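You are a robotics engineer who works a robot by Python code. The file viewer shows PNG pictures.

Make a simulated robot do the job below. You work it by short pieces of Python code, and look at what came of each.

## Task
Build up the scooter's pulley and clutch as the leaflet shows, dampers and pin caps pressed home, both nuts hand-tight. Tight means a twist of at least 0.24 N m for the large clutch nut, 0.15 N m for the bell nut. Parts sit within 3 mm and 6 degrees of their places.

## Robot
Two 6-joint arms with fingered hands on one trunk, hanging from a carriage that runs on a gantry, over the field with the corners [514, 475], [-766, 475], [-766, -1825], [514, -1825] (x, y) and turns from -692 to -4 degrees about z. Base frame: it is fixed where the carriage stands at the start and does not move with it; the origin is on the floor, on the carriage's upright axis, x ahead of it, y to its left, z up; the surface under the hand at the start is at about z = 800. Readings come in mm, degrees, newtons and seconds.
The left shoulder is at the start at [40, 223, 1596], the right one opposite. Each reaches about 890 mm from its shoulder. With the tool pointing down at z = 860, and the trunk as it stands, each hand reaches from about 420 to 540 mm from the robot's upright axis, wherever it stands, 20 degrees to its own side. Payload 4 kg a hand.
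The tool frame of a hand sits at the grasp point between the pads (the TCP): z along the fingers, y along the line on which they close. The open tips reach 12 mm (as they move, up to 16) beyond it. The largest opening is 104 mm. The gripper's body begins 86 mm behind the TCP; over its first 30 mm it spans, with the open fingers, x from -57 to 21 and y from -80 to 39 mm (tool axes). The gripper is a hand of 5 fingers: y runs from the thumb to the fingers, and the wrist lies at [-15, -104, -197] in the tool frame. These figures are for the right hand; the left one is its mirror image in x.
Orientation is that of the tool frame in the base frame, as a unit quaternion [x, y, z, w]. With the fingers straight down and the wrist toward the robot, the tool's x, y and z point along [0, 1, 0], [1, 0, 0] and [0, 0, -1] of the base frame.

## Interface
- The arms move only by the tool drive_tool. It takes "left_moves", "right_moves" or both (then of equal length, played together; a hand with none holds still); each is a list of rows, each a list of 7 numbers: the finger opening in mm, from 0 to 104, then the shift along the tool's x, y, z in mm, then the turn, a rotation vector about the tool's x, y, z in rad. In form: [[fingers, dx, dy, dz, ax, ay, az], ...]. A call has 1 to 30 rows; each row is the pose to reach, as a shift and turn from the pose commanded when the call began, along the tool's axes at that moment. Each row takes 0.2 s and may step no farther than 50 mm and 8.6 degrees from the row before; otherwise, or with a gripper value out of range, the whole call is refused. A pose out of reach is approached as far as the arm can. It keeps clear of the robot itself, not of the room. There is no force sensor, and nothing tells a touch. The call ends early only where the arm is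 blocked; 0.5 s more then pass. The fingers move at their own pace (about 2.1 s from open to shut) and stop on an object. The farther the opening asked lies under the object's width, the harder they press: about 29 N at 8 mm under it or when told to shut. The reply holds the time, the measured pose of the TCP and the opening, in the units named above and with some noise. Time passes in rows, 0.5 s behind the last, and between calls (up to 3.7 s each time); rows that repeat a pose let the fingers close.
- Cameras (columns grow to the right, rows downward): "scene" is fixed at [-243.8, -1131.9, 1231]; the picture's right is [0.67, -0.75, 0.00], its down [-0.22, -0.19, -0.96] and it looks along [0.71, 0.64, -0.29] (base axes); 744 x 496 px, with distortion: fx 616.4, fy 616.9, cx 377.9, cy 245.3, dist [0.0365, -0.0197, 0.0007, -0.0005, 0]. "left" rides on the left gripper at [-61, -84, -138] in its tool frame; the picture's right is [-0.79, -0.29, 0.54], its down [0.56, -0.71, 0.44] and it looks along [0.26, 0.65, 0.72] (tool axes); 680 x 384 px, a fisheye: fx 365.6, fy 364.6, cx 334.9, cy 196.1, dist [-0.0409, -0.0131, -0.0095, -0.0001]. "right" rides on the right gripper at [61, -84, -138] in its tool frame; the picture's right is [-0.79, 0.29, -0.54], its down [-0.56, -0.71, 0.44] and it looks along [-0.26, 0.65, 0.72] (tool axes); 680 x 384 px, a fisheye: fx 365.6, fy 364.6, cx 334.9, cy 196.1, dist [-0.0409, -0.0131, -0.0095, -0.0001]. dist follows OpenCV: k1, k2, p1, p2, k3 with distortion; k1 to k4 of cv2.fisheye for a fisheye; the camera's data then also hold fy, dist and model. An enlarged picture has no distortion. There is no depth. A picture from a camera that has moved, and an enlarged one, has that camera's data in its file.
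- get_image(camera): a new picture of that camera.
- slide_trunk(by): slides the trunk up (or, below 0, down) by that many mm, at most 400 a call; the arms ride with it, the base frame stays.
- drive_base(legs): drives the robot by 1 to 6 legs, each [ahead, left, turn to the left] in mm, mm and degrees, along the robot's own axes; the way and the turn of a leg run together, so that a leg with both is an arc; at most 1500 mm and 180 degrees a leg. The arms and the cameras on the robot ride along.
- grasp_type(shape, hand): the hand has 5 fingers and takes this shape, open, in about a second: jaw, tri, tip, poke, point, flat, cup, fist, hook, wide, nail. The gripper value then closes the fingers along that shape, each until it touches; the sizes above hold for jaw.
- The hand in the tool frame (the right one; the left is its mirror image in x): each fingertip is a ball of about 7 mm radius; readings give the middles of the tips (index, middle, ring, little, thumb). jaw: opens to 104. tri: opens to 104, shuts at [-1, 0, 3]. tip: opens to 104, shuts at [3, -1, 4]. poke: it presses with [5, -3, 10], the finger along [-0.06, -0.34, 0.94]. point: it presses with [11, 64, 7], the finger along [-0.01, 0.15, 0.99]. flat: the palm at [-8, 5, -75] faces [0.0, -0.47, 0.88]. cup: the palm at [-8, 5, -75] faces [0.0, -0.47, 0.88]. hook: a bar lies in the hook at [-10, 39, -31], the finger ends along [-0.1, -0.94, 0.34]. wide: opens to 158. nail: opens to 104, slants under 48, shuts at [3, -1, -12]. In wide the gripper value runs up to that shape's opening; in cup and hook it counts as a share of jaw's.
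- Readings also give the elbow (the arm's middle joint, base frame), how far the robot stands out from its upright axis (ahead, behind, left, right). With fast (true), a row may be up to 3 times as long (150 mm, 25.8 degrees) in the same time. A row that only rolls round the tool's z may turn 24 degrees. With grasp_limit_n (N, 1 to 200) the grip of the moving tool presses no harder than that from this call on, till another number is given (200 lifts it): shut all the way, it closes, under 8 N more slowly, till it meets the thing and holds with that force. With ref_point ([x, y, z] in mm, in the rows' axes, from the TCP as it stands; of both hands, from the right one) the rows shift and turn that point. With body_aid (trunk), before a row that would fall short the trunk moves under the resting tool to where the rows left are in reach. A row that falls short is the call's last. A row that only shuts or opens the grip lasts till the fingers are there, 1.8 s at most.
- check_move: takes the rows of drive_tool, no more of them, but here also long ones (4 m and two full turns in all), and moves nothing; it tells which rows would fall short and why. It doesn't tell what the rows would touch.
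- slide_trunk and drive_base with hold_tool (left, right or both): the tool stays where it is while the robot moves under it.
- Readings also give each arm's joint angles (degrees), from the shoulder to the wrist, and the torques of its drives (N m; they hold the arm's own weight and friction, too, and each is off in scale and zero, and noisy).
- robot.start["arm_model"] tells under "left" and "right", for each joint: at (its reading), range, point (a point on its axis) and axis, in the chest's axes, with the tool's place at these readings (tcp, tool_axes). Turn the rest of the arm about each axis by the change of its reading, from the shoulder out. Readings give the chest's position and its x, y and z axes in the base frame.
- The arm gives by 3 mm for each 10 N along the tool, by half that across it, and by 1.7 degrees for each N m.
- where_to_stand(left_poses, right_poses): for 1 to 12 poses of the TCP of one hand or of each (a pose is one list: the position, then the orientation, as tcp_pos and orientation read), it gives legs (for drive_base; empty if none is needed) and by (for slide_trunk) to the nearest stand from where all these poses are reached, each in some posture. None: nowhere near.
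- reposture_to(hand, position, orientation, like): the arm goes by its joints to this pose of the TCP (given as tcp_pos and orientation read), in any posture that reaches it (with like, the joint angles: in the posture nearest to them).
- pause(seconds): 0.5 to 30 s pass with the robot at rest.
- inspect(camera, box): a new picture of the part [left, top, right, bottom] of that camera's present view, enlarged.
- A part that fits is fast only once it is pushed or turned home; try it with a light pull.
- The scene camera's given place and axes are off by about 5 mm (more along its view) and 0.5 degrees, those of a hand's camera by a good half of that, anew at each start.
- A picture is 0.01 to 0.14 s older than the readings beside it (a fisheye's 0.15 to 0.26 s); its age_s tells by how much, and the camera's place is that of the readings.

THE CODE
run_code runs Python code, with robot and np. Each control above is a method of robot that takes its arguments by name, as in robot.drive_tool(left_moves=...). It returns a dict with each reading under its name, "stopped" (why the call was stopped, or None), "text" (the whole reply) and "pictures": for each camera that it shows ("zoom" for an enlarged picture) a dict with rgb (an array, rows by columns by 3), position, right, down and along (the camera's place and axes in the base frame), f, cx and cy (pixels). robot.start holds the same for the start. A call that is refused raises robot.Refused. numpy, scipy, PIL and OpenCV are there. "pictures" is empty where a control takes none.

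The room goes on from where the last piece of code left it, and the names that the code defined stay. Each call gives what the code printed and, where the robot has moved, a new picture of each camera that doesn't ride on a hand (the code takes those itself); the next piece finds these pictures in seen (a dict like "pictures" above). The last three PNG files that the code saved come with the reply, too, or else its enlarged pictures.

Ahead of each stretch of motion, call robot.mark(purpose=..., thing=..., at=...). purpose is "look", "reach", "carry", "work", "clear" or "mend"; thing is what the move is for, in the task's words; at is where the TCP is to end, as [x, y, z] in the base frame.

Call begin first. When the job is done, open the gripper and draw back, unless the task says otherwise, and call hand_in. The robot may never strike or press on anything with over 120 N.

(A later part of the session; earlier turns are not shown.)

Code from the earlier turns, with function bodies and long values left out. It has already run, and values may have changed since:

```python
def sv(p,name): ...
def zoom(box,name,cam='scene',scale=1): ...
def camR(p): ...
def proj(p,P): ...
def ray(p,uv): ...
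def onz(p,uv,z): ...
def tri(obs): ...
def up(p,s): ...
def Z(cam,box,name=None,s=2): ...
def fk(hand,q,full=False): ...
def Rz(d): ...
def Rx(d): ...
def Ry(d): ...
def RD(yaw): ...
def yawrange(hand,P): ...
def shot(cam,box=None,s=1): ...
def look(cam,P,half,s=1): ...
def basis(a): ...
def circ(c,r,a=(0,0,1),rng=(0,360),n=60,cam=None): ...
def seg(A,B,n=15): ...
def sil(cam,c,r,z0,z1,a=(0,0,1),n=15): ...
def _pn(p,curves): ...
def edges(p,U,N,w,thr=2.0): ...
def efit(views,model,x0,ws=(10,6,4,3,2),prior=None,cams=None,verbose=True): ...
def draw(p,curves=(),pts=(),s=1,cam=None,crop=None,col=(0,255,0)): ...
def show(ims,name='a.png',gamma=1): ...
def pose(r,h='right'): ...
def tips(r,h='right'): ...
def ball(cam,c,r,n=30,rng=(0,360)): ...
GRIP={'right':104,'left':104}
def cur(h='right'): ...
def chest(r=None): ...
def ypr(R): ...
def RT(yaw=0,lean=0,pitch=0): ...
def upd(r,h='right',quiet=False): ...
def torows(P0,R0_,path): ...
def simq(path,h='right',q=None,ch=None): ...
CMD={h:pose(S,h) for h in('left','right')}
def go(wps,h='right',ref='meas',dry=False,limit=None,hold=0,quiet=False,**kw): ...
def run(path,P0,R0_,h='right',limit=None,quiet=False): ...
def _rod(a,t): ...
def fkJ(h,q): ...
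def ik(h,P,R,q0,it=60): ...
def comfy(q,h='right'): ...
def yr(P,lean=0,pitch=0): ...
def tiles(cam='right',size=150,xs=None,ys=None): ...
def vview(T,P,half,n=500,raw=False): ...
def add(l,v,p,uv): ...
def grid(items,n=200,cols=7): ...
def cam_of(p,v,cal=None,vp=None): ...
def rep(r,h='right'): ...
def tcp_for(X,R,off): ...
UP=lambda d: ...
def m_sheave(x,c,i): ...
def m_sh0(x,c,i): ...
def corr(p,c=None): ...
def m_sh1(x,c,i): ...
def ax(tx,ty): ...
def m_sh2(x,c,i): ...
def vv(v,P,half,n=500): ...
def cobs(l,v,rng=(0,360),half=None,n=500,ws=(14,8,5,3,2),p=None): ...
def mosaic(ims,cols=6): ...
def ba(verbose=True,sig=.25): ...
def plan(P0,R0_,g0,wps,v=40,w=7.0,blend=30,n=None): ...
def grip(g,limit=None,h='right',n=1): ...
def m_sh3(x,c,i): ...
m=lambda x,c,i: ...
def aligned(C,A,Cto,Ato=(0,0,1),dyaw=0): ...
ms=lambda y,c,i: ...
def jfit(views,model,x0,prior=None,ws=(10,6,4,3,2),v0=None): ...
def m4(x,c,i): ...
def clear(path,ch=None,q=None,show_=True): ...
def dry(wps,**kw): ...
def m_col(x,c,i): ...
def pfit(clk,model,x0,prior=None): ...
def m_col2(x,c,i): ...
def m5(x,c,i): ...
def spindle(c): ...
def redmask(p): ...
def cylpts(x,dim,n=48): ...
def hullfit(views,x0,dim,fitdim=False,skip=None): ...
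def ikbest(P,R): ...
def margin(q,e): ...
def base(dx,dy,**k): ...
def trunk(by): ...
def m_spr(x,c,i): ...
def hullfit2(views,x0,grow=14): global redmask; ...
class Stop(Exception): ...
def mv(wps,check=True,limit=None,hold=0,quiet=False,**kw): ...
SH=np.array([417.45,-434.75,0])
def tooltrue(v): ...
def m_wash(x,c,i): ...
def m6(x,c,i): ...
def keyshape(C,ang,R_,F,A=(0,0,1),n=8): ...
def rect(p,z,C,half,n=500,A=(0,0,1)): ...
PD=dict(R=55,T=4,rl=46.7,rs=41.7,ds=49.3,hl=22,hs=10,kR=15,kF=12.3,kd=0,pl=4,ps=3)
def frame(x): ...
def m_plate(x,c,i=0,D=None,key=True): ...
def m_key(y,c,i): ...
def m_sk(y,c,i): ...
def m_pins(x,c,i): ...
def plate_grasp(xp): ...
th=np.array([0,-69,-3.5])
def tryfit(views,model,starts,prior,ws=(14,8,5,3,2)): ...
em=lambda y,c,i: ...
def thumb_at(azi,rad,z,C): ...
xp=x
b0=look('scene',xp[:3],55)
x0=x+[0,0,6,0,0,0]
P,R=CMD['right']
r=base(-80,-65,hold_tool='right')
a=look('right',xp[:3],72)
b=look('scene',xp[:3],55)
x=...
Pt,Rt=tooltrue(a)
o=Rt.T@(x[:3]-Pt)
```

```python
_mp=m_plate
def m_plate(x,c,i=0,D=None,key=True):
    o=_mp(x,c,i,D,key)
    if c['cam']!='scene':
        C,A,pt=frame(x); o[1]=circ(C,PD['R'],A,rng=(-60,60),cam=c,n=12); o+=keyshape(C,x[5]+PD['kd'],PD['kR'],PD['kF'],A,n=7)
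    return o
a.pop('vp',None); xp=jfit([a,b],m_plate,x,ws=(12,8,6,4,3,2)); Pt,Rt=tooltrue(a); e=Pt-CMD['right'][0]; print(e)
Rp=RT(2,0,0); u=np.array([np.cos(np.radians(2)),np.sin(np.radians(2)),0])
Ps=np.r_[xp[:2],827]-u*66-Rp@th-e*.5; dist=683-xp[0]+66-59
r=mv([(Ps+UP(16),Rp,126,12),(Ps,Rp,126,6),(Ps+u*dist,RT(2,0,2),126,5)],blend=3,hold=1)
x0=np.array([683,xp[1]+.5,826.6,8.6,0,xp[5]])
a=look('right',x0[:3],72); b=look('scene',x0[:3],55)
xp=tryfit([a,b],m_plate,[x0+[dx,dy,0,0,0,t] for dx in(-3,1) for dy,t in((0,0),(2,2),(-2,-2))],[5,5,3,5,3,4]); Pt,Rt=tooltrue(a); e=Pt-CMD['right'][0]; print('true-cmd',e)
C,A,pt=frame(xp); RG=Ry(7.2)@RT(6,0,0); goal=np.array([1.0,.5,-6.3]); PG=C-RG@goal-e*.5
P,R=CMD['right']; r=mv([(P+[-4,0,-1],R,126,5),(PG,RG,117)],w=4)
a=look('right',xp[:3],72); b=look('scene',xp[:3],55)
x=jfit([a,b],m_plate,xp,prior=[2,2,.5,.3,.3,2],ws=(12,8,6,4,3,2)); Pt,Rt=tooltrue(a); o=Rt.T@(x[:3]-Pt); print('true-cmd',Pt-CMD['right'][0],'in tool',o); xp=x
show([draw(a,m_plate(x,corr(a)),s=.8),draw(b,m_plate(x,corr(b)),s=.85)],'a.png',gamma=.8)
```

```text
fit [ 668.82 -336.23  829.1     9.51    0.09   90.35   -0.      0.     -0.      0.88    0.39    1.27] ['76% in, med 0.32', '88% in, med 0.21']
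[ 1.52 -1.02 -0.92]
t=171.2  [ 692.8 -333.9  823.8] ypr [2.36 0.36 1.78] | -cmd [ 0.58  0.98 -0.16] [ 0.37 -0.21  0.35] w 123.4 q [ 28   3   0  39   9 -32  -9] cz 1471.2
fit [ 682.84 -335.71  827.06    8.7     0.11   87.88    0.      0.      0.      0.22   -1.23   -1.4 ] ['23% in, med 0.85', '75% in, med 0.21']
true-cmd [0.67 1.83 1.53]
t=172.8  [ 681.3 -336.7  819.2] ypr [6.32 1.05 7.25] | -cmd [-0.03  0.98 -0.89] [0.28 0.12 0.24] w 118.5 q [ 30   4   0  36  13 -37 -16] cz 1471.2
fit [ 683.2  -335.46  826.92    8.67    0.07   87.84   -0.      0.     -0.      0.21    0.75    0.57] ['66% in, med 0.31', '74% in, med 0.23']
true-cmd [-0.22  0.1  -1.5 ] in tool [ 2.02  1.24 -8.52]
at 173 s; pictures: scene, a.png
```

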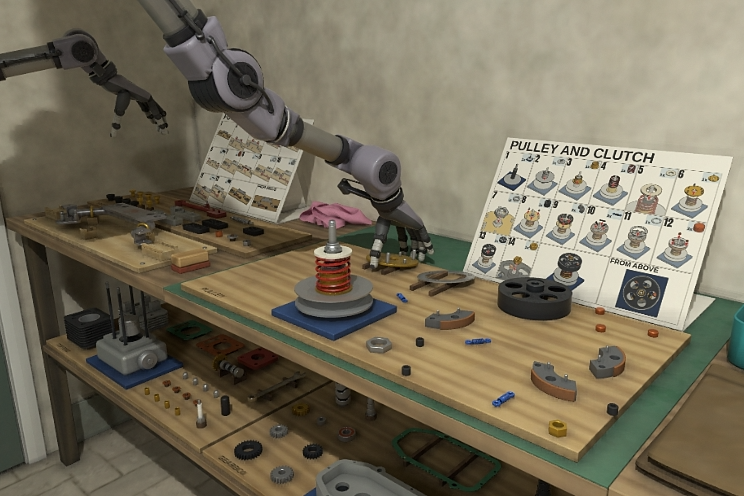

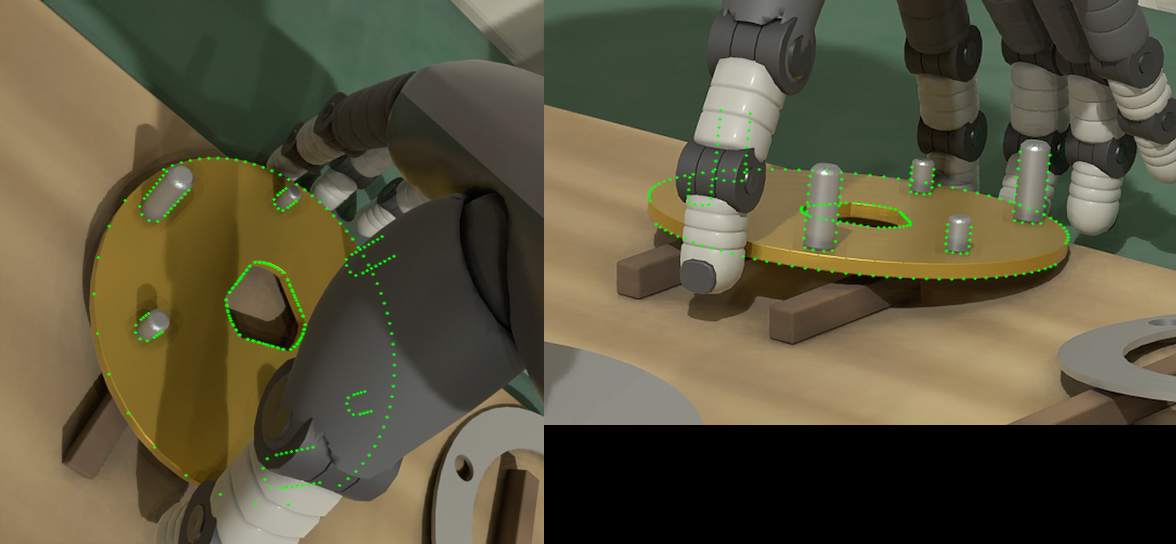

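```python
P,R=CMD['right']; r=mv([(P+R@[1.0,0.3,-1.0],R,114)],quiet=True); r=grip(94,limit=12,n=4); print(r['right_fingertips'],r['right_joint torques'])
a=look('right',xp[:3],72); b0=look('scene',xp[:3],55)
x=jfit([a,b0],m_plate,xp,prior=[2,2,2,2,2,2],ws=(12,8,6,4,3,2)); Pt,Rt=tooltrue(a); print('true-cmd',Pt-CMD['right'][0],'in tool',Rt.T@(x[:3]-Pt))
robot.mark(purpose='carry',thing='drive plate',at=[417,-435,925])
P,R=CMD['right']; r=mv([(P+UP(12),R,None,2.5)]); print(r['right_fingertips'],r['right_joint torques'])
x0=x+[0,0,6,0,0,0]; a=look('right',x0[:3],72); b=look('scene',xp[:3],55)
x=tryfit([a,b],m_plate,[x0+[0,0,dz,0,ty,0] for dz in(-6,-2,1,4) for ty in(0,4)],[4,4,5,3,3,4]); Pt,Rt=tooltrue(a); print('true-cmd',Pt-CMD['right'][0],'in tool',Rt.T@(x[:3]-Pt))
show([draw(b0,s=.85),draw(b,m_plate(x,corr(b)),s=.85)],'a.png',gamma=.8)
```

```text
t=175.0  [ 683.2 -335.   821.7] ypr [6.24 1.1  6.84] | -cmd [1.55 1.65 0.64] [ 0.38 -0.28  0.15] w 98.2 q [ 30   4   0  37  13 -38 -15] cz 1471.2
   tips [[10.6, 59.4, 2.8], [-10.2, 58.6, 4.7]] [0.9, -59.7, 1.1]
[[10.6, 59.4, 2.8], [-10.2, 58.6, 4.7], [-30.9, 53.6, -0.3], [-54.2, 50.7, -16.2], [0.9, -59.7, 1.1]] [14.22, 2.85, -0.21, 5.39, -0.8, -0.05, -0.22]
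fit [ 683.19 -335.49  826.9     8.69    0.11   87.85   -0.      0.     -0.      1.58   -0.44    0.82] ['63% in, med 0.36', '79% in, med 0.24']
true-cmd [3.04 0.45 0.99] in tool [ 0.95 -1.98 -4.64]
t=176.9  [ 685.2 -334.3  834.8] ypr [6.16 1.03 7.09] | -cmd [3.55 2.35 1.74] [ 0.28 -0.04  0.08] w 93.8 q [ 28   4   0  42  12 -42 -14] cz 1471.2
[[9.6, 48.6, 6.2], [-9.2, 50.3, 4.1], [-29.4, 49.1, 0.2], [-52.7, 45.9, -13.8], [-0.6, -49.4, 3.8]] [14.18, 2.78, -0.09, 5.16, -0.81, -0.15, -0.18]
fit [ 681.55 -335.15  827.18    7.81    0.09   88.46   -0.      0.     -0.      0.85    0.17    0.71] ['68% in, med 0.30', '84% in, med 0.23']
true-cmd [4.18 1.35 1.56] in tool [ 0.47 -3.28  7.91]
at 177 s; pictures: scene, a.png
```

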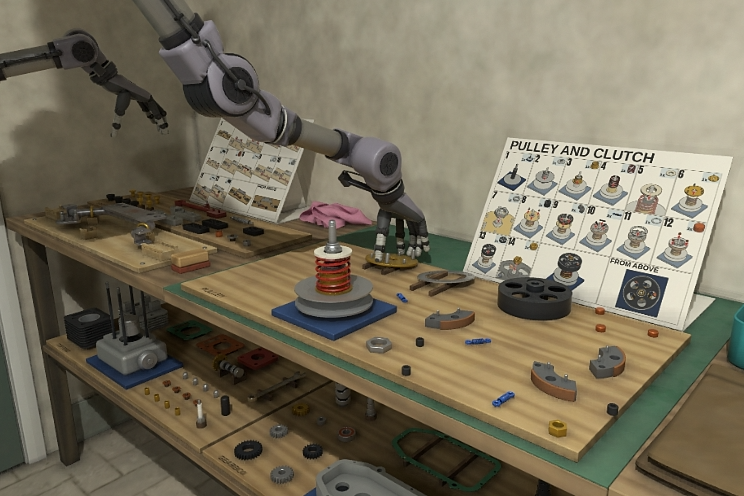

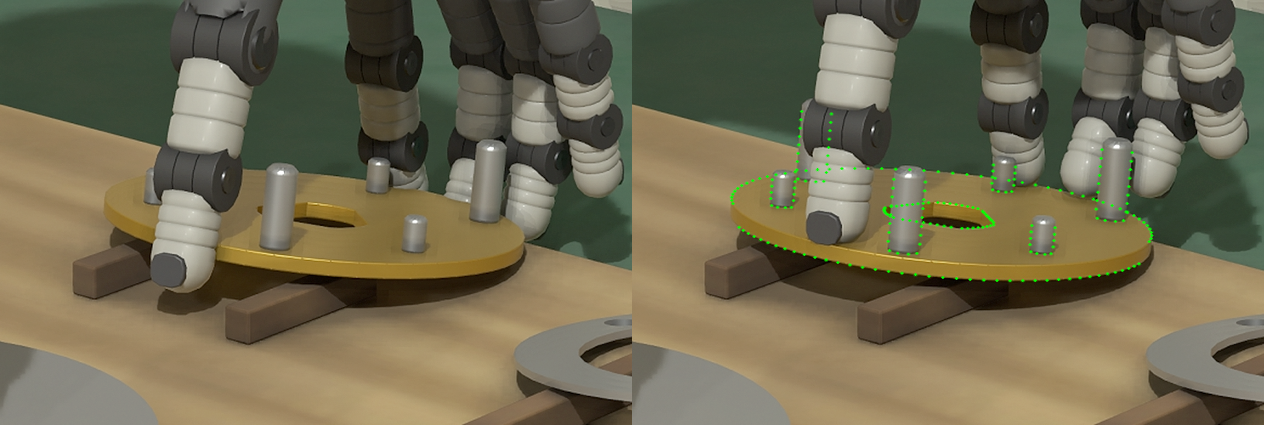

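```python
robot.mark(purpose='mend',thing='drive plate',at=[724,-361,833])
def pin_grasp(xp,k=2,h=12.5,pitch=10):
    C,A,pt=frame(xp); X=pt(47,120*k,h); rad=(pt(1,120*k)-C); p=np.radians(pitch)
    yv=rad*np.cos(p)-A*np.sin(p); zv=-A*np.cos(p)-rad*np.sin(p); R=np.c_[np.cross(yv,zv),yv,zv]
    return X-R@[-1.2,0,0],R
PG,RG=pin_grasp(xp); print(PG,ypr(RG)); C,A,pt=frame(xp)
P,R=CMD['right']; w=[(P+[0,0,16],R,94,8),(PG+A*52,RG,100,20)]; dry(w+[(PG,RG,30)])
r=mv(w,limit=200); r=upd(robot.grasp_type(shape='tri',hand='right')); GRIP['right']=104
a=look('right',xp[:3],72); b=look('scene',xp[:3],55)
x=tryfit([a,b],m_plate,[xp+[dx,0,0,0,0,t] for dx in(-3,0) for t in(0,2)],[5,5,3,4,4,4]); Pt,Rt=tooltrue(a); e=Pt-CMD['right'][0]; print('true-cmd',e); xp=x
show([draw(a,m_plate(x,corr(a)),s=.65),draw(b,m_plate(x,corr(b)),s=.85)],'a.png',gamma=.8)
```

```text
[ 725.05 -359.45  833.26] [-33.3   -4.85  17.21]
11 rows; ik err 34.6 q [ 26.   1.  15. -16. -49. -13.] [ 46.   4.  47.  11. -42.  39.] step 15.0 {'table': (0, 'tip')}
right hand would fall short: row 8, 9, 10, 11, 12 (row 8: the arm is stretched; short by 6.0 mm and 6.0 degrees; the last pose is in reach with the trunk moved by -150.0 mm; with body_aid the robot looks for a place from which the rows are in reach)
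Traceback (most recent call last):
  File "code94", line 9, in <module>
    r=mv(w,limit=200); r=upd(robot.grasp_type(shape='tri',hand='right')); GRIP['right']=104
  File "code49", line 7, in mv
    if not t.startswith('every row'): raise Stop(t[:500])
                                      ^^^^^^^^^^^^^^^^^^^
Stop: right hand would fall short: row 8, 9, 10, 11 (row 8: joint 3 at its end (1 is at the shoulder); short by 7.0 mm and 4.0 degrees; the last pose is in reach with the trunk moved by -150.0 mm; with body_aid the robot looks for a place from which the rows are in reach)
right fingertips at the last pose, as now bent (base frame): [[776.0, -375.0, 863.0], [768.0, -393.0, 866.0], [757.0, -409.0, 872.0], [746.0, -428.0, 889.0], [693.0, -332.0, 895.0]]
at 177 s; pictures: scene
```

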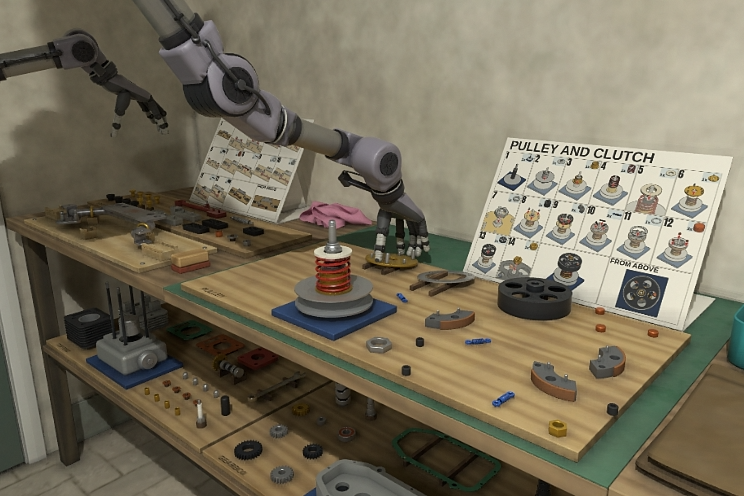

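```python
print([(bx,by,[int(margin(*ikbest(np.array(P_)-[bx,by,1471],R_))) for P_,R_ in((PG,RG),(PG+A*62,RG),([422,-481,1010],RT(-84,0,10)),([422,-481,945],RT(-84,0,10)),([455,-407,1010],RT(36,0,10)),([455,-407,945],RT(36,0,10)))]) for bx,by in((195,-34),(195,-90),(100,-100),(30,-110))])
P,R=CMD['right']; w=[(P+[0,0,18],R,94,8),(PG+A*62+[-90,50,0],RG,100,20)]; dry(w)
r=mv(w,limit=200); r=upd(robot.grasp_type(shape='tri',hand='right')); GRIP['right']=104; r=base(90,-50)
r=mv([(PG+A*32,RG,34,5)],hold=1); print(r['right_fingertips'])
a=look('right',xp[:3]+[15,-8,5],66); b=look('scene',xp[:3]+[10,-10,10],55)
x=tryfit([a,b],m_plate,[xp+[dx,0,0,0,0,t] for dx in(-3,0) for t in(0,2)],[5,5,3,4,4,4]); Pt,Rt=tooltrue(a); e=Pt-CMD['right'][0]; print('true-cmd',e); xp=x
show([draw(a,m_plate(x,corr(a)),tips(r),s=.75),draw(b,m_plate(x,corr(b)),tips(r),s=.85)],'a.png',gamma=.8)
```

```text
[(195, -34, [24, 24, 12, 25, -99, 21]), (195, -90, [19, 18, 11, 23, 7, 18]), (100, -100, [-99, -99, 10, 22, 18, 28]), (30, -110, [-99, -99, 11, 22, 25, 35])]
10 rows; ik err 0.0 q [ 22.  -4.  44. -19. -69. -13.] [ 27.   4.  60.  11. -42.  37.] step 10.0 {'table': (4, 'tip')}
every row is in reach
t=179.4  [ 644.8 -309.2  894.2] ypr [-33.12  -4.72  17.2 ] | -cmd [ 0.47  0.17 -0.36] [ 0.1  -0.07  0.14] w 97.5 q [ 23  -4   0  60 -19 -69  36] cz 1471.2
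t=180.3  [ 644.7 -309.2  894.3] ypr [-33.12  -4.72  17.2 ] | -cmd [ 0.37  0.17 -0.26] [ 0.1  -0.07  0.14] w 95.9 q [ 23  -4   0  60 -19 -69  36] cz 1471.2
base [104.9 -34.1  -0. ] -> [192.3 -87.9   0.1]
t=181.8  [ 735.9 -358.6  894.5] ypr [-32.96  -4.7   17.21] | -cmd [0. 0. 0.] [ 0.06 -0.04  0.15] w 96.5 q [ 23  -4   0  60 -19 -69  36] cz 1472.8
t=184.6  [ 729.1 -359.1  865.5] ypr [-32.96  -4.7   17.21] | -cmd [-0.74  0.31  0.6 ] [ 0.12 -0.07  0.3 ] w 35.1 q [ 23  -4   0  54 -19 -64  38] cz 1472.8
[[9.0, 24.5, 4.6], [-9.8, 23.5, 3.3], [-26.3, -6.5, -54.8], [-42.5, -9.3, -62.7], [0.6, -24.4, 2.7]]
fit [ 679.06 -335.36  827.42    8.65    0.11   89.09   -0.      0.      0.      0.55   -0.29   -0.38] ['53% in, med 0.68', '91% in, med 0.21']
true-cmd [-0.56 -0.03  1.29]
at 185 s; pictures: scene, a.png
```

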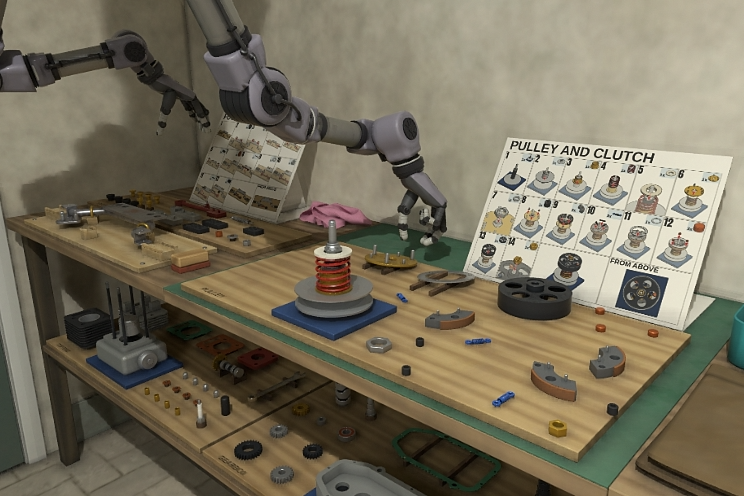

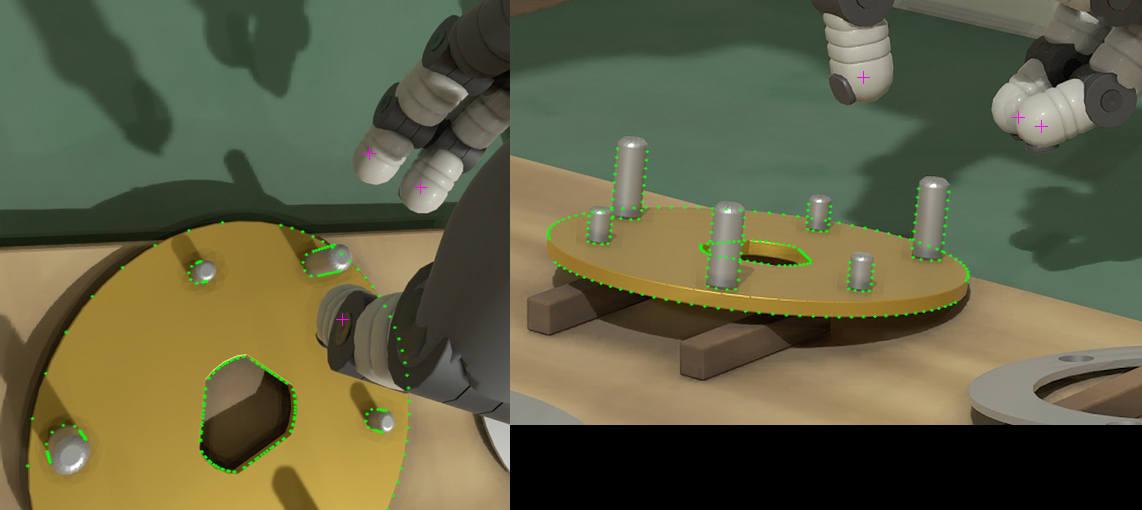

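```python
PG,RG=pin_grasp(xp); C,A,pt=frame(xp)
r=mv([(PG-e*.6+A*18,RG,30,8),(PG-e*.6,RG,28,6)]); print(r['right_fingertips'])
a=look('right',xp[:3]+[22,-12,5],55); b=look('scene',xp[:3]+[20,-15,10],48)
x=tryfit([a,b],m_plate,[xp,xp+[1,1,-.4,0,0,0]],[2,2,1,1,1,1]); Pt,Rt=tooltrue(a); o=Rt.T@(frame(x)[2](47,240,12.5)-Pt); print('true-cmd',Pt-CMD['right'][0],'pin in tool',o)
show([draw(a,m_plate(x,corr(a)),tips(r),s=.75),draw(b,[],tips(r))],'a.png',gamma=.8)
```

```text
t=186.2  [ 719.8 -358.2  832.5] ypr [-32.01  -4.61  17.15] | -cmd [-1.95  0.24 -0.44] [ 0.01 -0.15 -0.01] w 28.3 q [ 23  -3   0  47 -20 -57  40] cz 1472.8
[[7.0, 21.3, 3.8], [-10.2, 20.9, 3.2], [-26.3, -6.5, -54.8], [-42.3, -9.6, -62.0], [0.4, -21.4, 3.4]]
fit [ 679.24 -335.09  827.24    8.67    0.07   89.08    0.      0.     -0.      0.46   -0.68    0.26] ['43% in, med 0.52', '84% in, med 0.23']
true-cmd [-1.13 -0.26 -0.31] pin in tool [-0.34  0.27 -1.07]
at 186 s; pictures: scene, a.png
```

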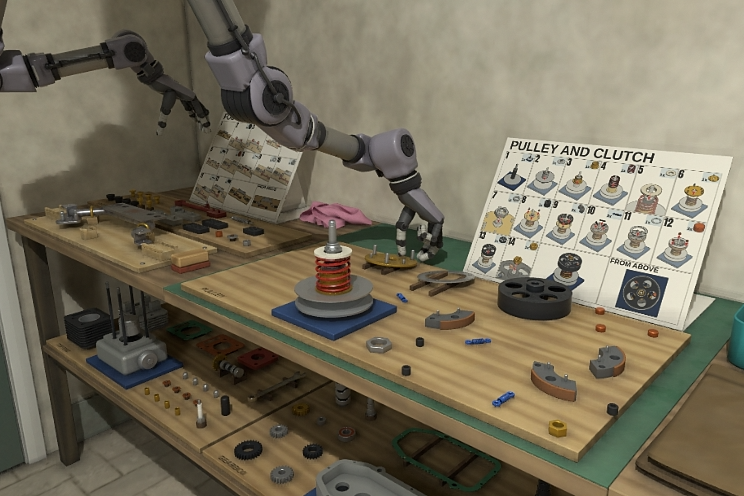

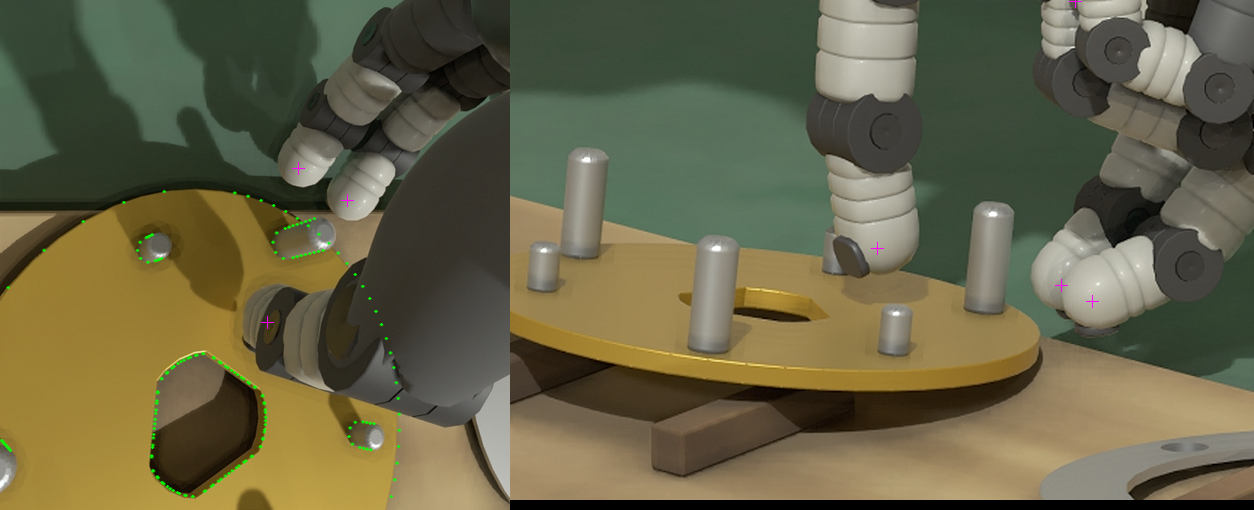

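```python
xp=x; P,R=CMD['right']; r=mv([(P+R@[.5,.2,-1.6],R,20)],quiet=True); r=grip(0,limit=200,n=4); print(r['right_joint torques'])
a=look('right',xp[:3]+[22,-12,5],55); b0=look('scene',xp[:3]+[10,-10,12],52)
x=tryfit([a,b0],m_plate,[xp,xp+[0,0,1,2,-1,0],xp+[0,0,3,4,-2,0]],[3,3,3,4,4,3]); Pt,Rt=tooltrue(a); print('true-cmd',Pt-CMD['right'][0],'pin in tool',Rt.T@(frame(x)[2](47,240,12.5)-Pt))
robot.mark(purpose='carry',thing='drive plate',at=[422,-481,946])
P,R=CMD['right']; r=mv([(P+UP(14),R,None,3)]); print(r['right_fingertips'],r['right_joint torques'])
a=look('right',xp[:3]+[22,-12,15],55); b=look('scene',xp[:3]+[10,-10,12],52)
x=tryfit([a,b],m_plate,[x+[0,0,13-47*np.radians(s),-s*.85,s*.5,0] for s in(-3,0,3,6,9,12,15)],[4,4,5,5,5,4]); Pt,Rt=tooltrue(a); print('true-cmd',Pt-CMD['right'][0],'pin in tool',Rt.T@(frame(x)[2](47,240,12.5)-Pt))
show([draw(b0,s=.85),draw(b,m_plate(x,corr(b)),s=.85)],'a.png',gamma=.8)
```

```text
t=189.6  [ 722.4 -359.9  835.1] ypr [-31.92  -4.71  16.95] | -cmd [-0.24 -1.65  0.74] [-0.17 -0.27  0.11] w 1.7 q [ 23  -3   0  47 -20 -57  40] cz 1472.8
   tips [[5.5, 2.1, 3.8], [-10.2, 11.7, 3.8]] [-0.9, -4.1, 1.5]
[14.14, -0.62, -0.12, 6.7, -0.85, -0.05, -0.04]
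fit [ 679.83 -335.54  827.85    7.98   -0.59   88.72   -0.     -0.      0.     -0.24    0.47    0.72] ['18% in, med 0.63', '37% in, med 0.68']
true-cmd [-0.61 -1.81 -0.08] pin in tool [-0.32 -0.63  0.05]
t=191.5  [ 721.5 -358.2  847.1] ypr [-32.01  -4.56  17.25] | -cmd [-1.14  0.05 -1.26] [ 0.11 -0.09 -0.03] w 0.1 q [ 22  -3   0  52 -19 -60  38] cz 1472.8
[[4.5, 0.2, 3.1], [-9.5, 12.1, 4.2], [-26.7, -3.8, -64.9], [-43.2, -7.5, -70.2], [-3.4, -5.0, 0.7]] [17.88, 0.85, 0.0, 7.81, -1.34, 0.13, -0.19]
fit [ 682.52 -335.68  834.63    2.55   -2.11   86.08   -0.      0.     -0.      0.43   -0.38   -1.07] ['33% in, med 0.75', '32% in, med 0.97']
true-cmd [-0.98  0.19 -0.05] pin in tool [-3.14  3.6   3.23]
at 191 s; pictures: scene, a.png
```

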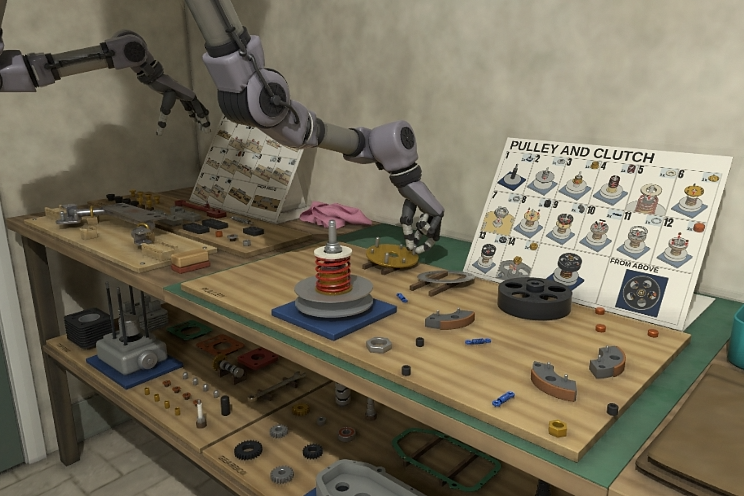

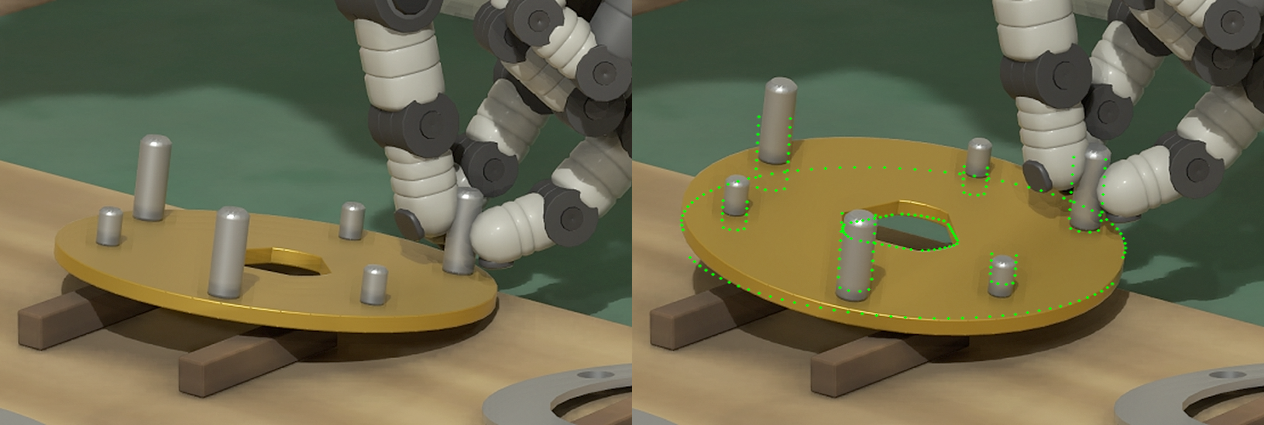

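```python
a.pop('vp',None)
x=pfit([(1,b,k,np.array(u)/.85) for k,u in((0,(148,82)),(1,(226,213)),(2,(461,141)),(3,(104,179)),(5,(348,141)),(4,(371,258)))],m_pins,[682,-336,838,3,-5,88],prior=[5,5,5,20,20,10])
x=tryfit([a,b],m_plate,[x+[d,d,-.3*d,0,0,0] for d in(-2,0,2)],[4,4,5,5,5,4]); Pt,Rt=tooltrue(a); print('true-cmd',Pt-CMD['right'][0],'pin in tool',Rt.T@(frame(x)[2](47,240,12.5)-Pt))
C,A,pt=frame(x)
for X,Y in((669,-360),(669,-368),(640,-364),(669,-308),(635,-312)): print(X,Y,round(C[2]-4-((X-C[0])*A[0]+(Y-C[1])*A[1])/A[2],1),round(np.hypot(X-C[0],Y-C[1])))
show([draw(a,m_plate(x,corr(a)),tips(r),s=.75),draw(b,m_plate(x,corr(b)),s=.85)],'a.png',gamma=.8)
```

```text
pfit [ 681.3  -336.55  837.26   -0.68   -7.74   85.38] rms 1.0
fit [ 682.98 -335.33  836.23   -0.16   -8.57   85.5    -0.     -0.     -0.      0.18    0.76    0.51] ['35% in, med 0.63', '86% in, med 0.26']
true-cmd [-1.85 -0.38 -1.75] pin in tool [-3.61  3.74  1.06]
669 -360 828.5 28
669 -368 827.3 36
640 -364 827.8 52
669 -308 836.3 31
635 -312 835.6 53
at 191 s; pictures: a.png
```

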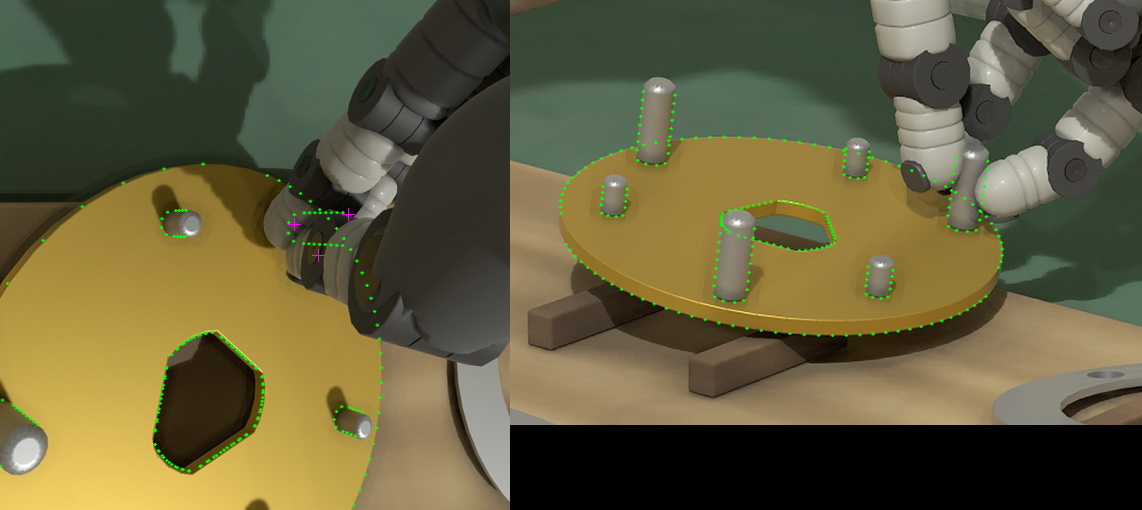

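```python
def relpose(x,Pt,Rt):
    C,A,pt=frame(x); Rp=np.c_[pt(1,0)-C,pt(1,90)-C,A]; return Rt.T@(C-Pt),Rt.T@Rp
def abspose(o,Ro,P,R):
    Rp=R@Ro; A=Rp[:,2]; u,v,_=basis(A); return np.r_[P+R@o,np.degrees(A[0]/A[2]),np.degrees(A[1]/A[2]),np.degrees(np.arctan2(Rp[:,0]@v,Rp[:,0]@u))]
x1=x.copy(); P,R=CMD['right']; r=mv([(P+UP(12),R,None,2.5)],hold=2); print(r['right_fingertips'],r['right_joint torques'])
x0=x1+[0,0,12,0,0,0]; a=look('right',x0[:3]+[22,-12,5],55); b=look('scene',x0[:3]+[10,-10,5],52)
x=tryfit([a,b],m_plate,[x0+[0,0,dz,tx,ty,0] for dz,tx,ty in((0,0,0),(-2,-2,1),(0,-2,-3),(-4,-5,3),(0,-4,-6),(1,2,2))],[4,4,5,5,5,4]); Pt,Rt=tooltrue(a); print('true-cmd',Pt-CMD['right'][0],'pin in tool',Rt.T@(frame(x)[2](47,240,12.5)-Pt))
show([draw(a,m_plate(x,corr(a)),tips(r),s=.6),draw(b,m_plate(x,corr(b)),s=.85)],'a.png',gamma=.8)
```

```text
t=193.5  [ 721.4 -358.7  860.4] ypr [-32.01  -4.56  17.25] | -cmd [-1.24 -0.45  0.04] [ 0.11 -0.09 -0.03] w 0.1 q [ 21  -3   0  56 -19 -63  37] cz 1472.8
[[4.5, 0.2, 3.1], [-9.8, 11.4, 3.6], [-26.7, -3.8, -64.9], [-43.2, -7.5, -70.2], [-1.6, -4.8, 1.7]] [17.5, 0.96, 0.22, 7.66, -1.26, 0.31, -0.17]
fit [ 682.32 -335.21  848.29   -1.11   -7.8    83.54   -0.     -0.      0.      0.73    0.01    0.15] ['35% in, med 0.67', '86% in, med 0.31']
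true-cmd [-1.25 -1.12  0.25] pin in tool [-5.08  2.34  2.81]
at 194 s; pictures: scene, a.png
```

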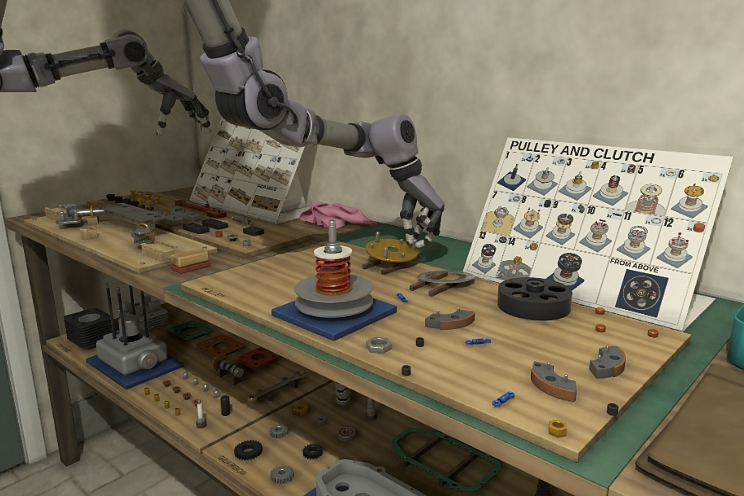

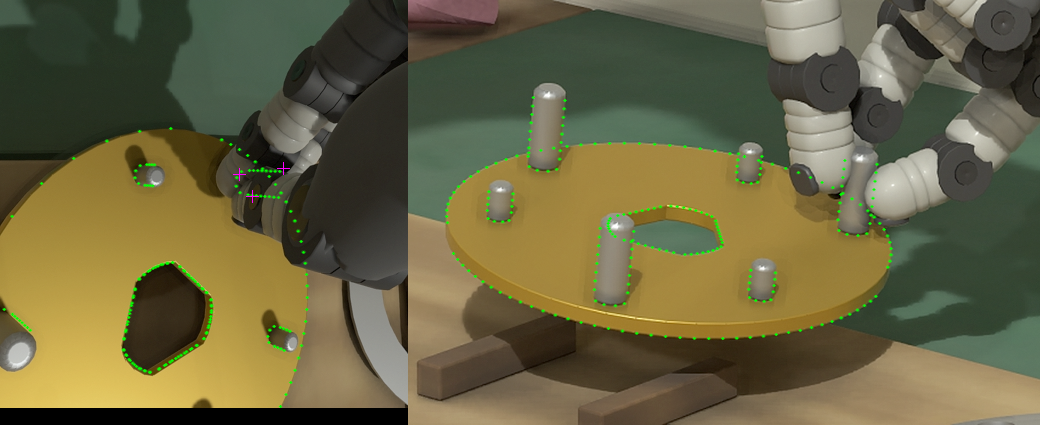

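```python
C,A,pt=frame(x); a1=look('right',C,20); a1['vp']=a['vp']; b1=look('scene',pt(47,240,12),18)
xa=efit([a],m_plate,x,ws=(8,6,4,3,2)); xb=efit([b],m_plate,x,ws=(4,3,2))
show([draw(a1,m_plate(x,corr(a1))),draw(b1,[],tips(r))],'a.png',gamma=.7)
```

```text
fit [ 683.17 -333.47  852.96   -0.76   -9.77   83.8 ] ['48% in, med 0.53']
fit [ 681.71 -335.74  848.56   -1.11   -7.8    83.52] ['86% in, med 0.27']
at 194 s; pictures: a.png
```

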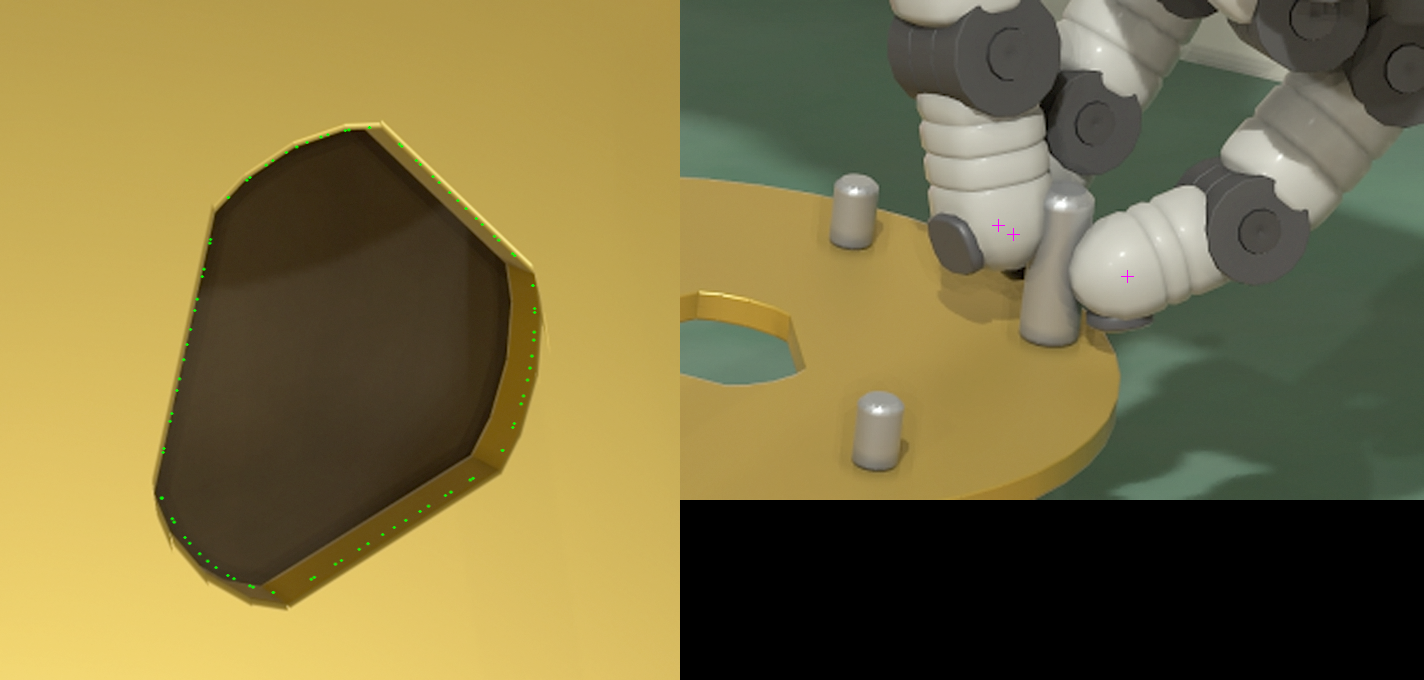

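```python
TH=30.2-PD['kd']; print(TH)
def plate_to(x,Cto,th=None):
    "tool pose that brings the plate from pose x to level, at Cto, with yaw th"
    o,Ro=relpose(x,*CMD['right']); R=Rz(TH if th is None else th)@Ro.T; return np.array(Cto,float)-R@o,R
P1,R1=plate_to(x,[655,-345,890],76); P2,R2=plate_to(x,[510,-400,1000],46); P3,R3=plate_to(x,SH+UP(999)); print(P3,ypr(R3))
w=[(P1,R1,None,24),(P2,R2,None,36),(P3,R3,None,28)]; dry(w+[(P3-UP(70),R3,None)],blend=40,w=6)
r=mv(w,blend=40,w=6); print(r['right_fingertips'],r['right_joint torques'])
x0=np.r_[SH+UP(999),0,0,TH]; a=look('right',x0[:3]+[0,-15,0],58); b=look('scene',x0[:3]-UP(8),50)
x=tryfit([b],m_plate,[x0+[0,0,dz,tx,ty,t] for dz,tx,ty in((0,0,0),(-2,0,3),(0,3,0),(0,-3,0),(2,0,-3)) for t in(-4,0,4)],[4,4,5,5,5,4])
show([draw(a,m_plate(x,corr(a)),tips(r),s=.75),draw(b,m_plate(x,corr(b)))],'a.png',gamma=.8)
```

```text
36.17279537600511
[ 429.34 -478.98 1013.29] [-81.31 -12.08  13.97]
16 rows; ik err 0.0 q [ -23.   -6.   58.  -29. -113.   39.] [ 20.  17. 124.  -9. -66.  79.] step 8.0 {'spindle': (20, 6), 'sleeve': (16, 'tip'), 'hub': (8, 'tip')}
every row is in reach
t=196.8  [ 428.3 -479.4 1014. ] ypr [-81.15 -12.02  14.14] | -cmd [-1.04 -0.42  0.71] [ 0.18 -0.03  0.15] w 0.1 q [ -22   19    0  128   -7 -113   79] cz 1472.8
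[[5.1, -2.3, 2.0], [-10.1, 3.1, 1.1], [-26.7, -3.8, -64.9], [-43.2, -7.5, -70.2], [-4.0, 2.6, -1.6]] [3.71, 5.32, -0.02, 6.49, -1.4, -0.2, -0.17]
fit [ 417.54 -434.82  998.96   -0.12    0.81   40.2     0.      0.      0.      0.      0.      0.  ] ['22% in, med 0.57']
at 197 s; pictures: scene, a.png
```

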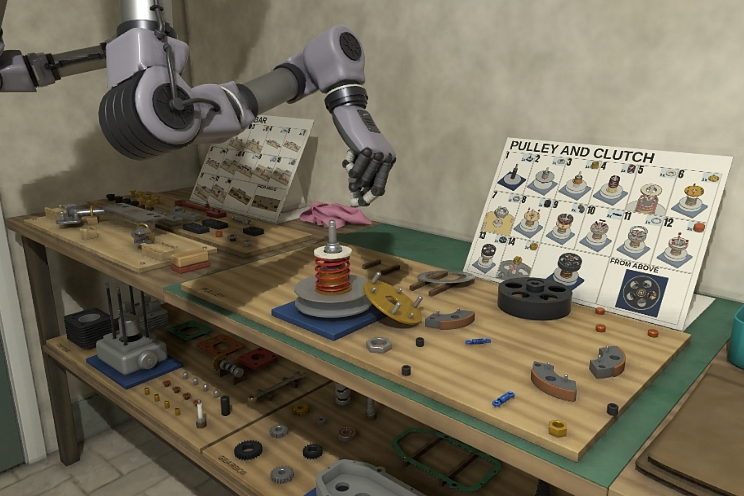

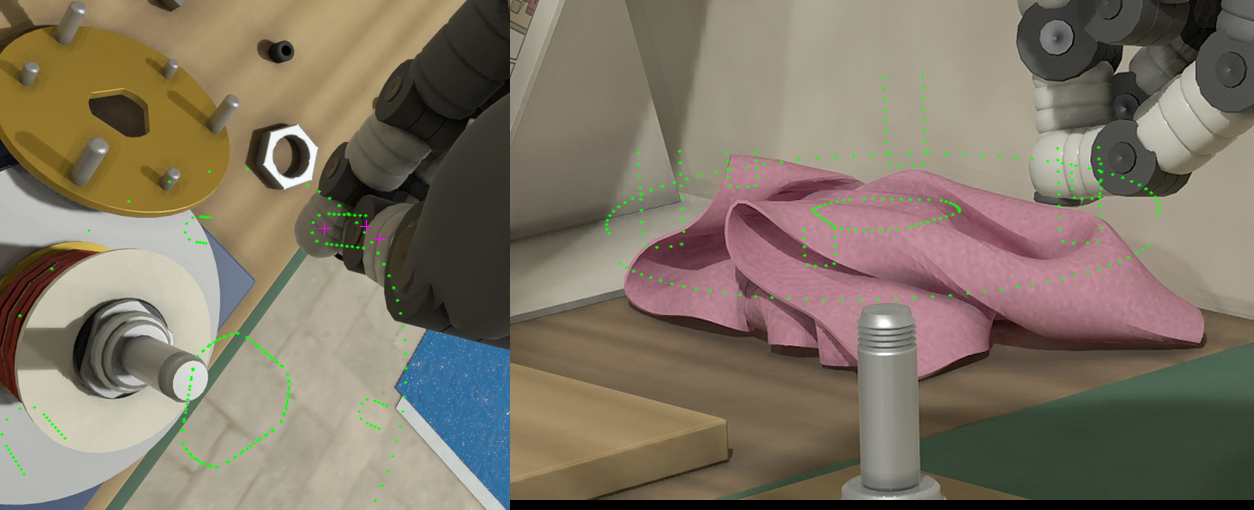

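```python
robot.mark(purpose='mend',thing='drive plate',at=[450,-530,850])
r=upd(robot.pause(seconds=1.0))
b=look('scene',[450,-510,860],85); a=shot('right',[60,20,360,320]); show([a,b],'a.png',gamma=.8)
s_=look('scene',SH+UP(930),60); ms_=lambda x,c,i: sil(c,[x[0],x[1],0],6.07,946,966,n=20)+[circ([x[0],x[1],928],31.04,rng=(60,300),cam=c)]
efit([s_,look('right',SH+UP(940),45)],ms_,SH[:2],ws=(14,8,5,3,2))
```

```text
t=197.8  [ 428.5 -479.4 1014. ] ypr [-81.16 -12.13  14.14] | -cmd [-0.84 -0.42  0.71] [0.17 0.08 0.16] w 0.1 q [ -22   19    0  128   -7 -113   79] cz 1472.8
fit [ 418.59 -433.49] ['92% in, med 0.46', '36% in, med 1.11']
at 198 s; pictures: scene, a.png
```

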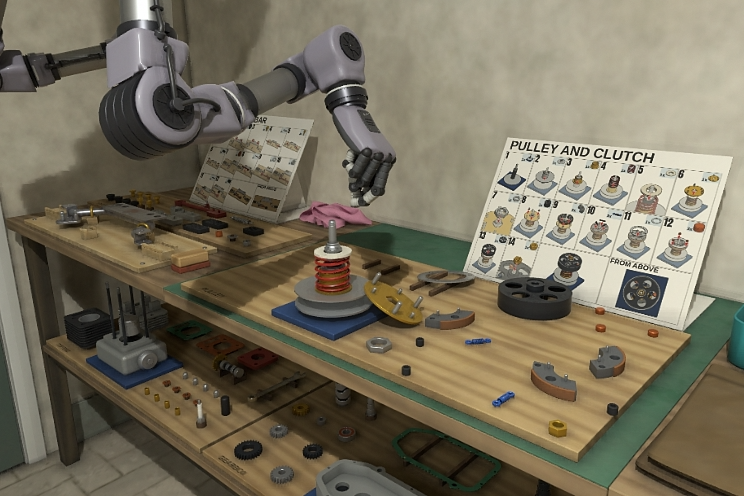

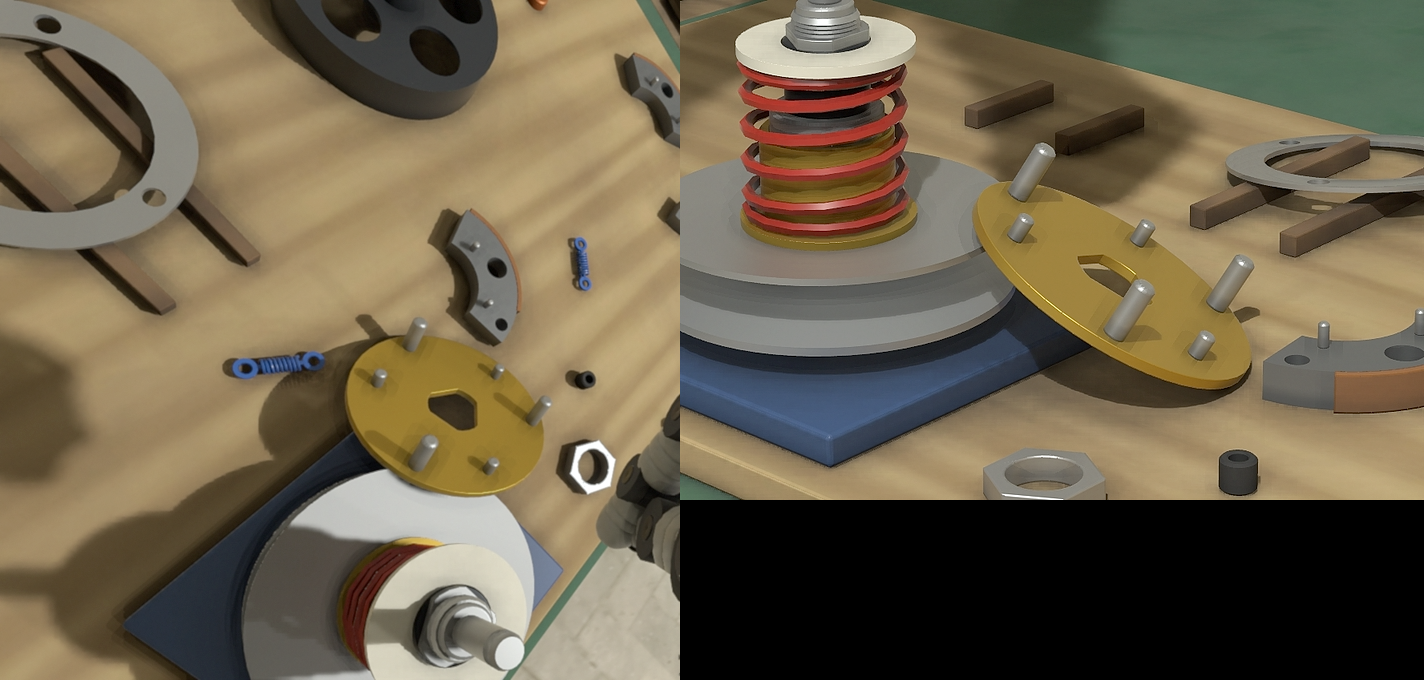

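```python
def m_pins2(x,c,i):
    C,A,pt=frame(x); return [pt(PD['rl'],120*k,21)[None] for k in range(3)]+[pt(PD['rs'],120*k+PD['ds'],8.8)[None] for k in range(3)]+[C[None]]
# pins, counter-clockwise from above: L0 top one, S0, L1 near, S1, L2 far right, S2
cl=[(0,a,0,(429,440)),(0,a,3,(494,464)),(0,a,1,(547,400)),(0,a,4,(500,370)),(0,a,2,(423,322)),(0,a,5,(382,373)),(0,a,6,(453,410)),
(1,b,0,(366,147)),(1,b,3,(346,218)),(1,b,1,(465,285)),(1,b,4,(527,336)),(1,b,2,(565,259)),(1,b,5,(467,223))]
x=pfit(cl,m_pins2,[450,-530,848,10,-35,110])
a=look('right',x[:3],70); b=look('scene',x[:3],55)
xp=jfit([a,b],m_plate,x,ws=(10,6,4,3,2)); C,A,pt=frame(xp); print(A,np.degrees(np.arccos(A[2])))
for t in range(0,360,30): print(t,pt(55,t,-4),round(np.linalg.norm(pt(55,t,-4)[:2]-SH[:2])))
show([draw(a,m_plate(xp,corr(a)),s=.65),draw(b,m_plate(xp,corr(b)),s=.85)],'a.png',gamma=.8)
```

```text
pfit [ 470.04 -520.57  847.11   20.28  -27.33   95.65] rms 0.9
fit [ 469.66 -521.48  847.45   20.56  -27.14   95.86   -0.      0.     -0.      0.42    0.1     0.45] ['96% in, med 0.35', '92% in, med 0.25']
[ 0.31 -0.41  0.86] 30.721687912469665
0 [ 463.08 -471.14  869.  ] 58
30 [ 437.78 -483.82  872.08] 53
60 [ 420.68 -506.15  867.63] 71
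90 [ 416.38 -532.15  856.86] 97
120 [ 426.03 -554.85  842.65] 120
150 [ 447.03 -568.18  828.8 ] 137
180 [ 473.77 -568.55  819.02] 145
210 [ 499.07 -555.88  815.95] 146
240 [ 516.17 -533.55  820.39] 140
270 [ 520.47 -507.54  831.16] 126
300 [ 510.82 -484.84  845.38] 106
330 [ 489.82 -471.52  859.23] 81
at 198 s; pictures: a.png
```

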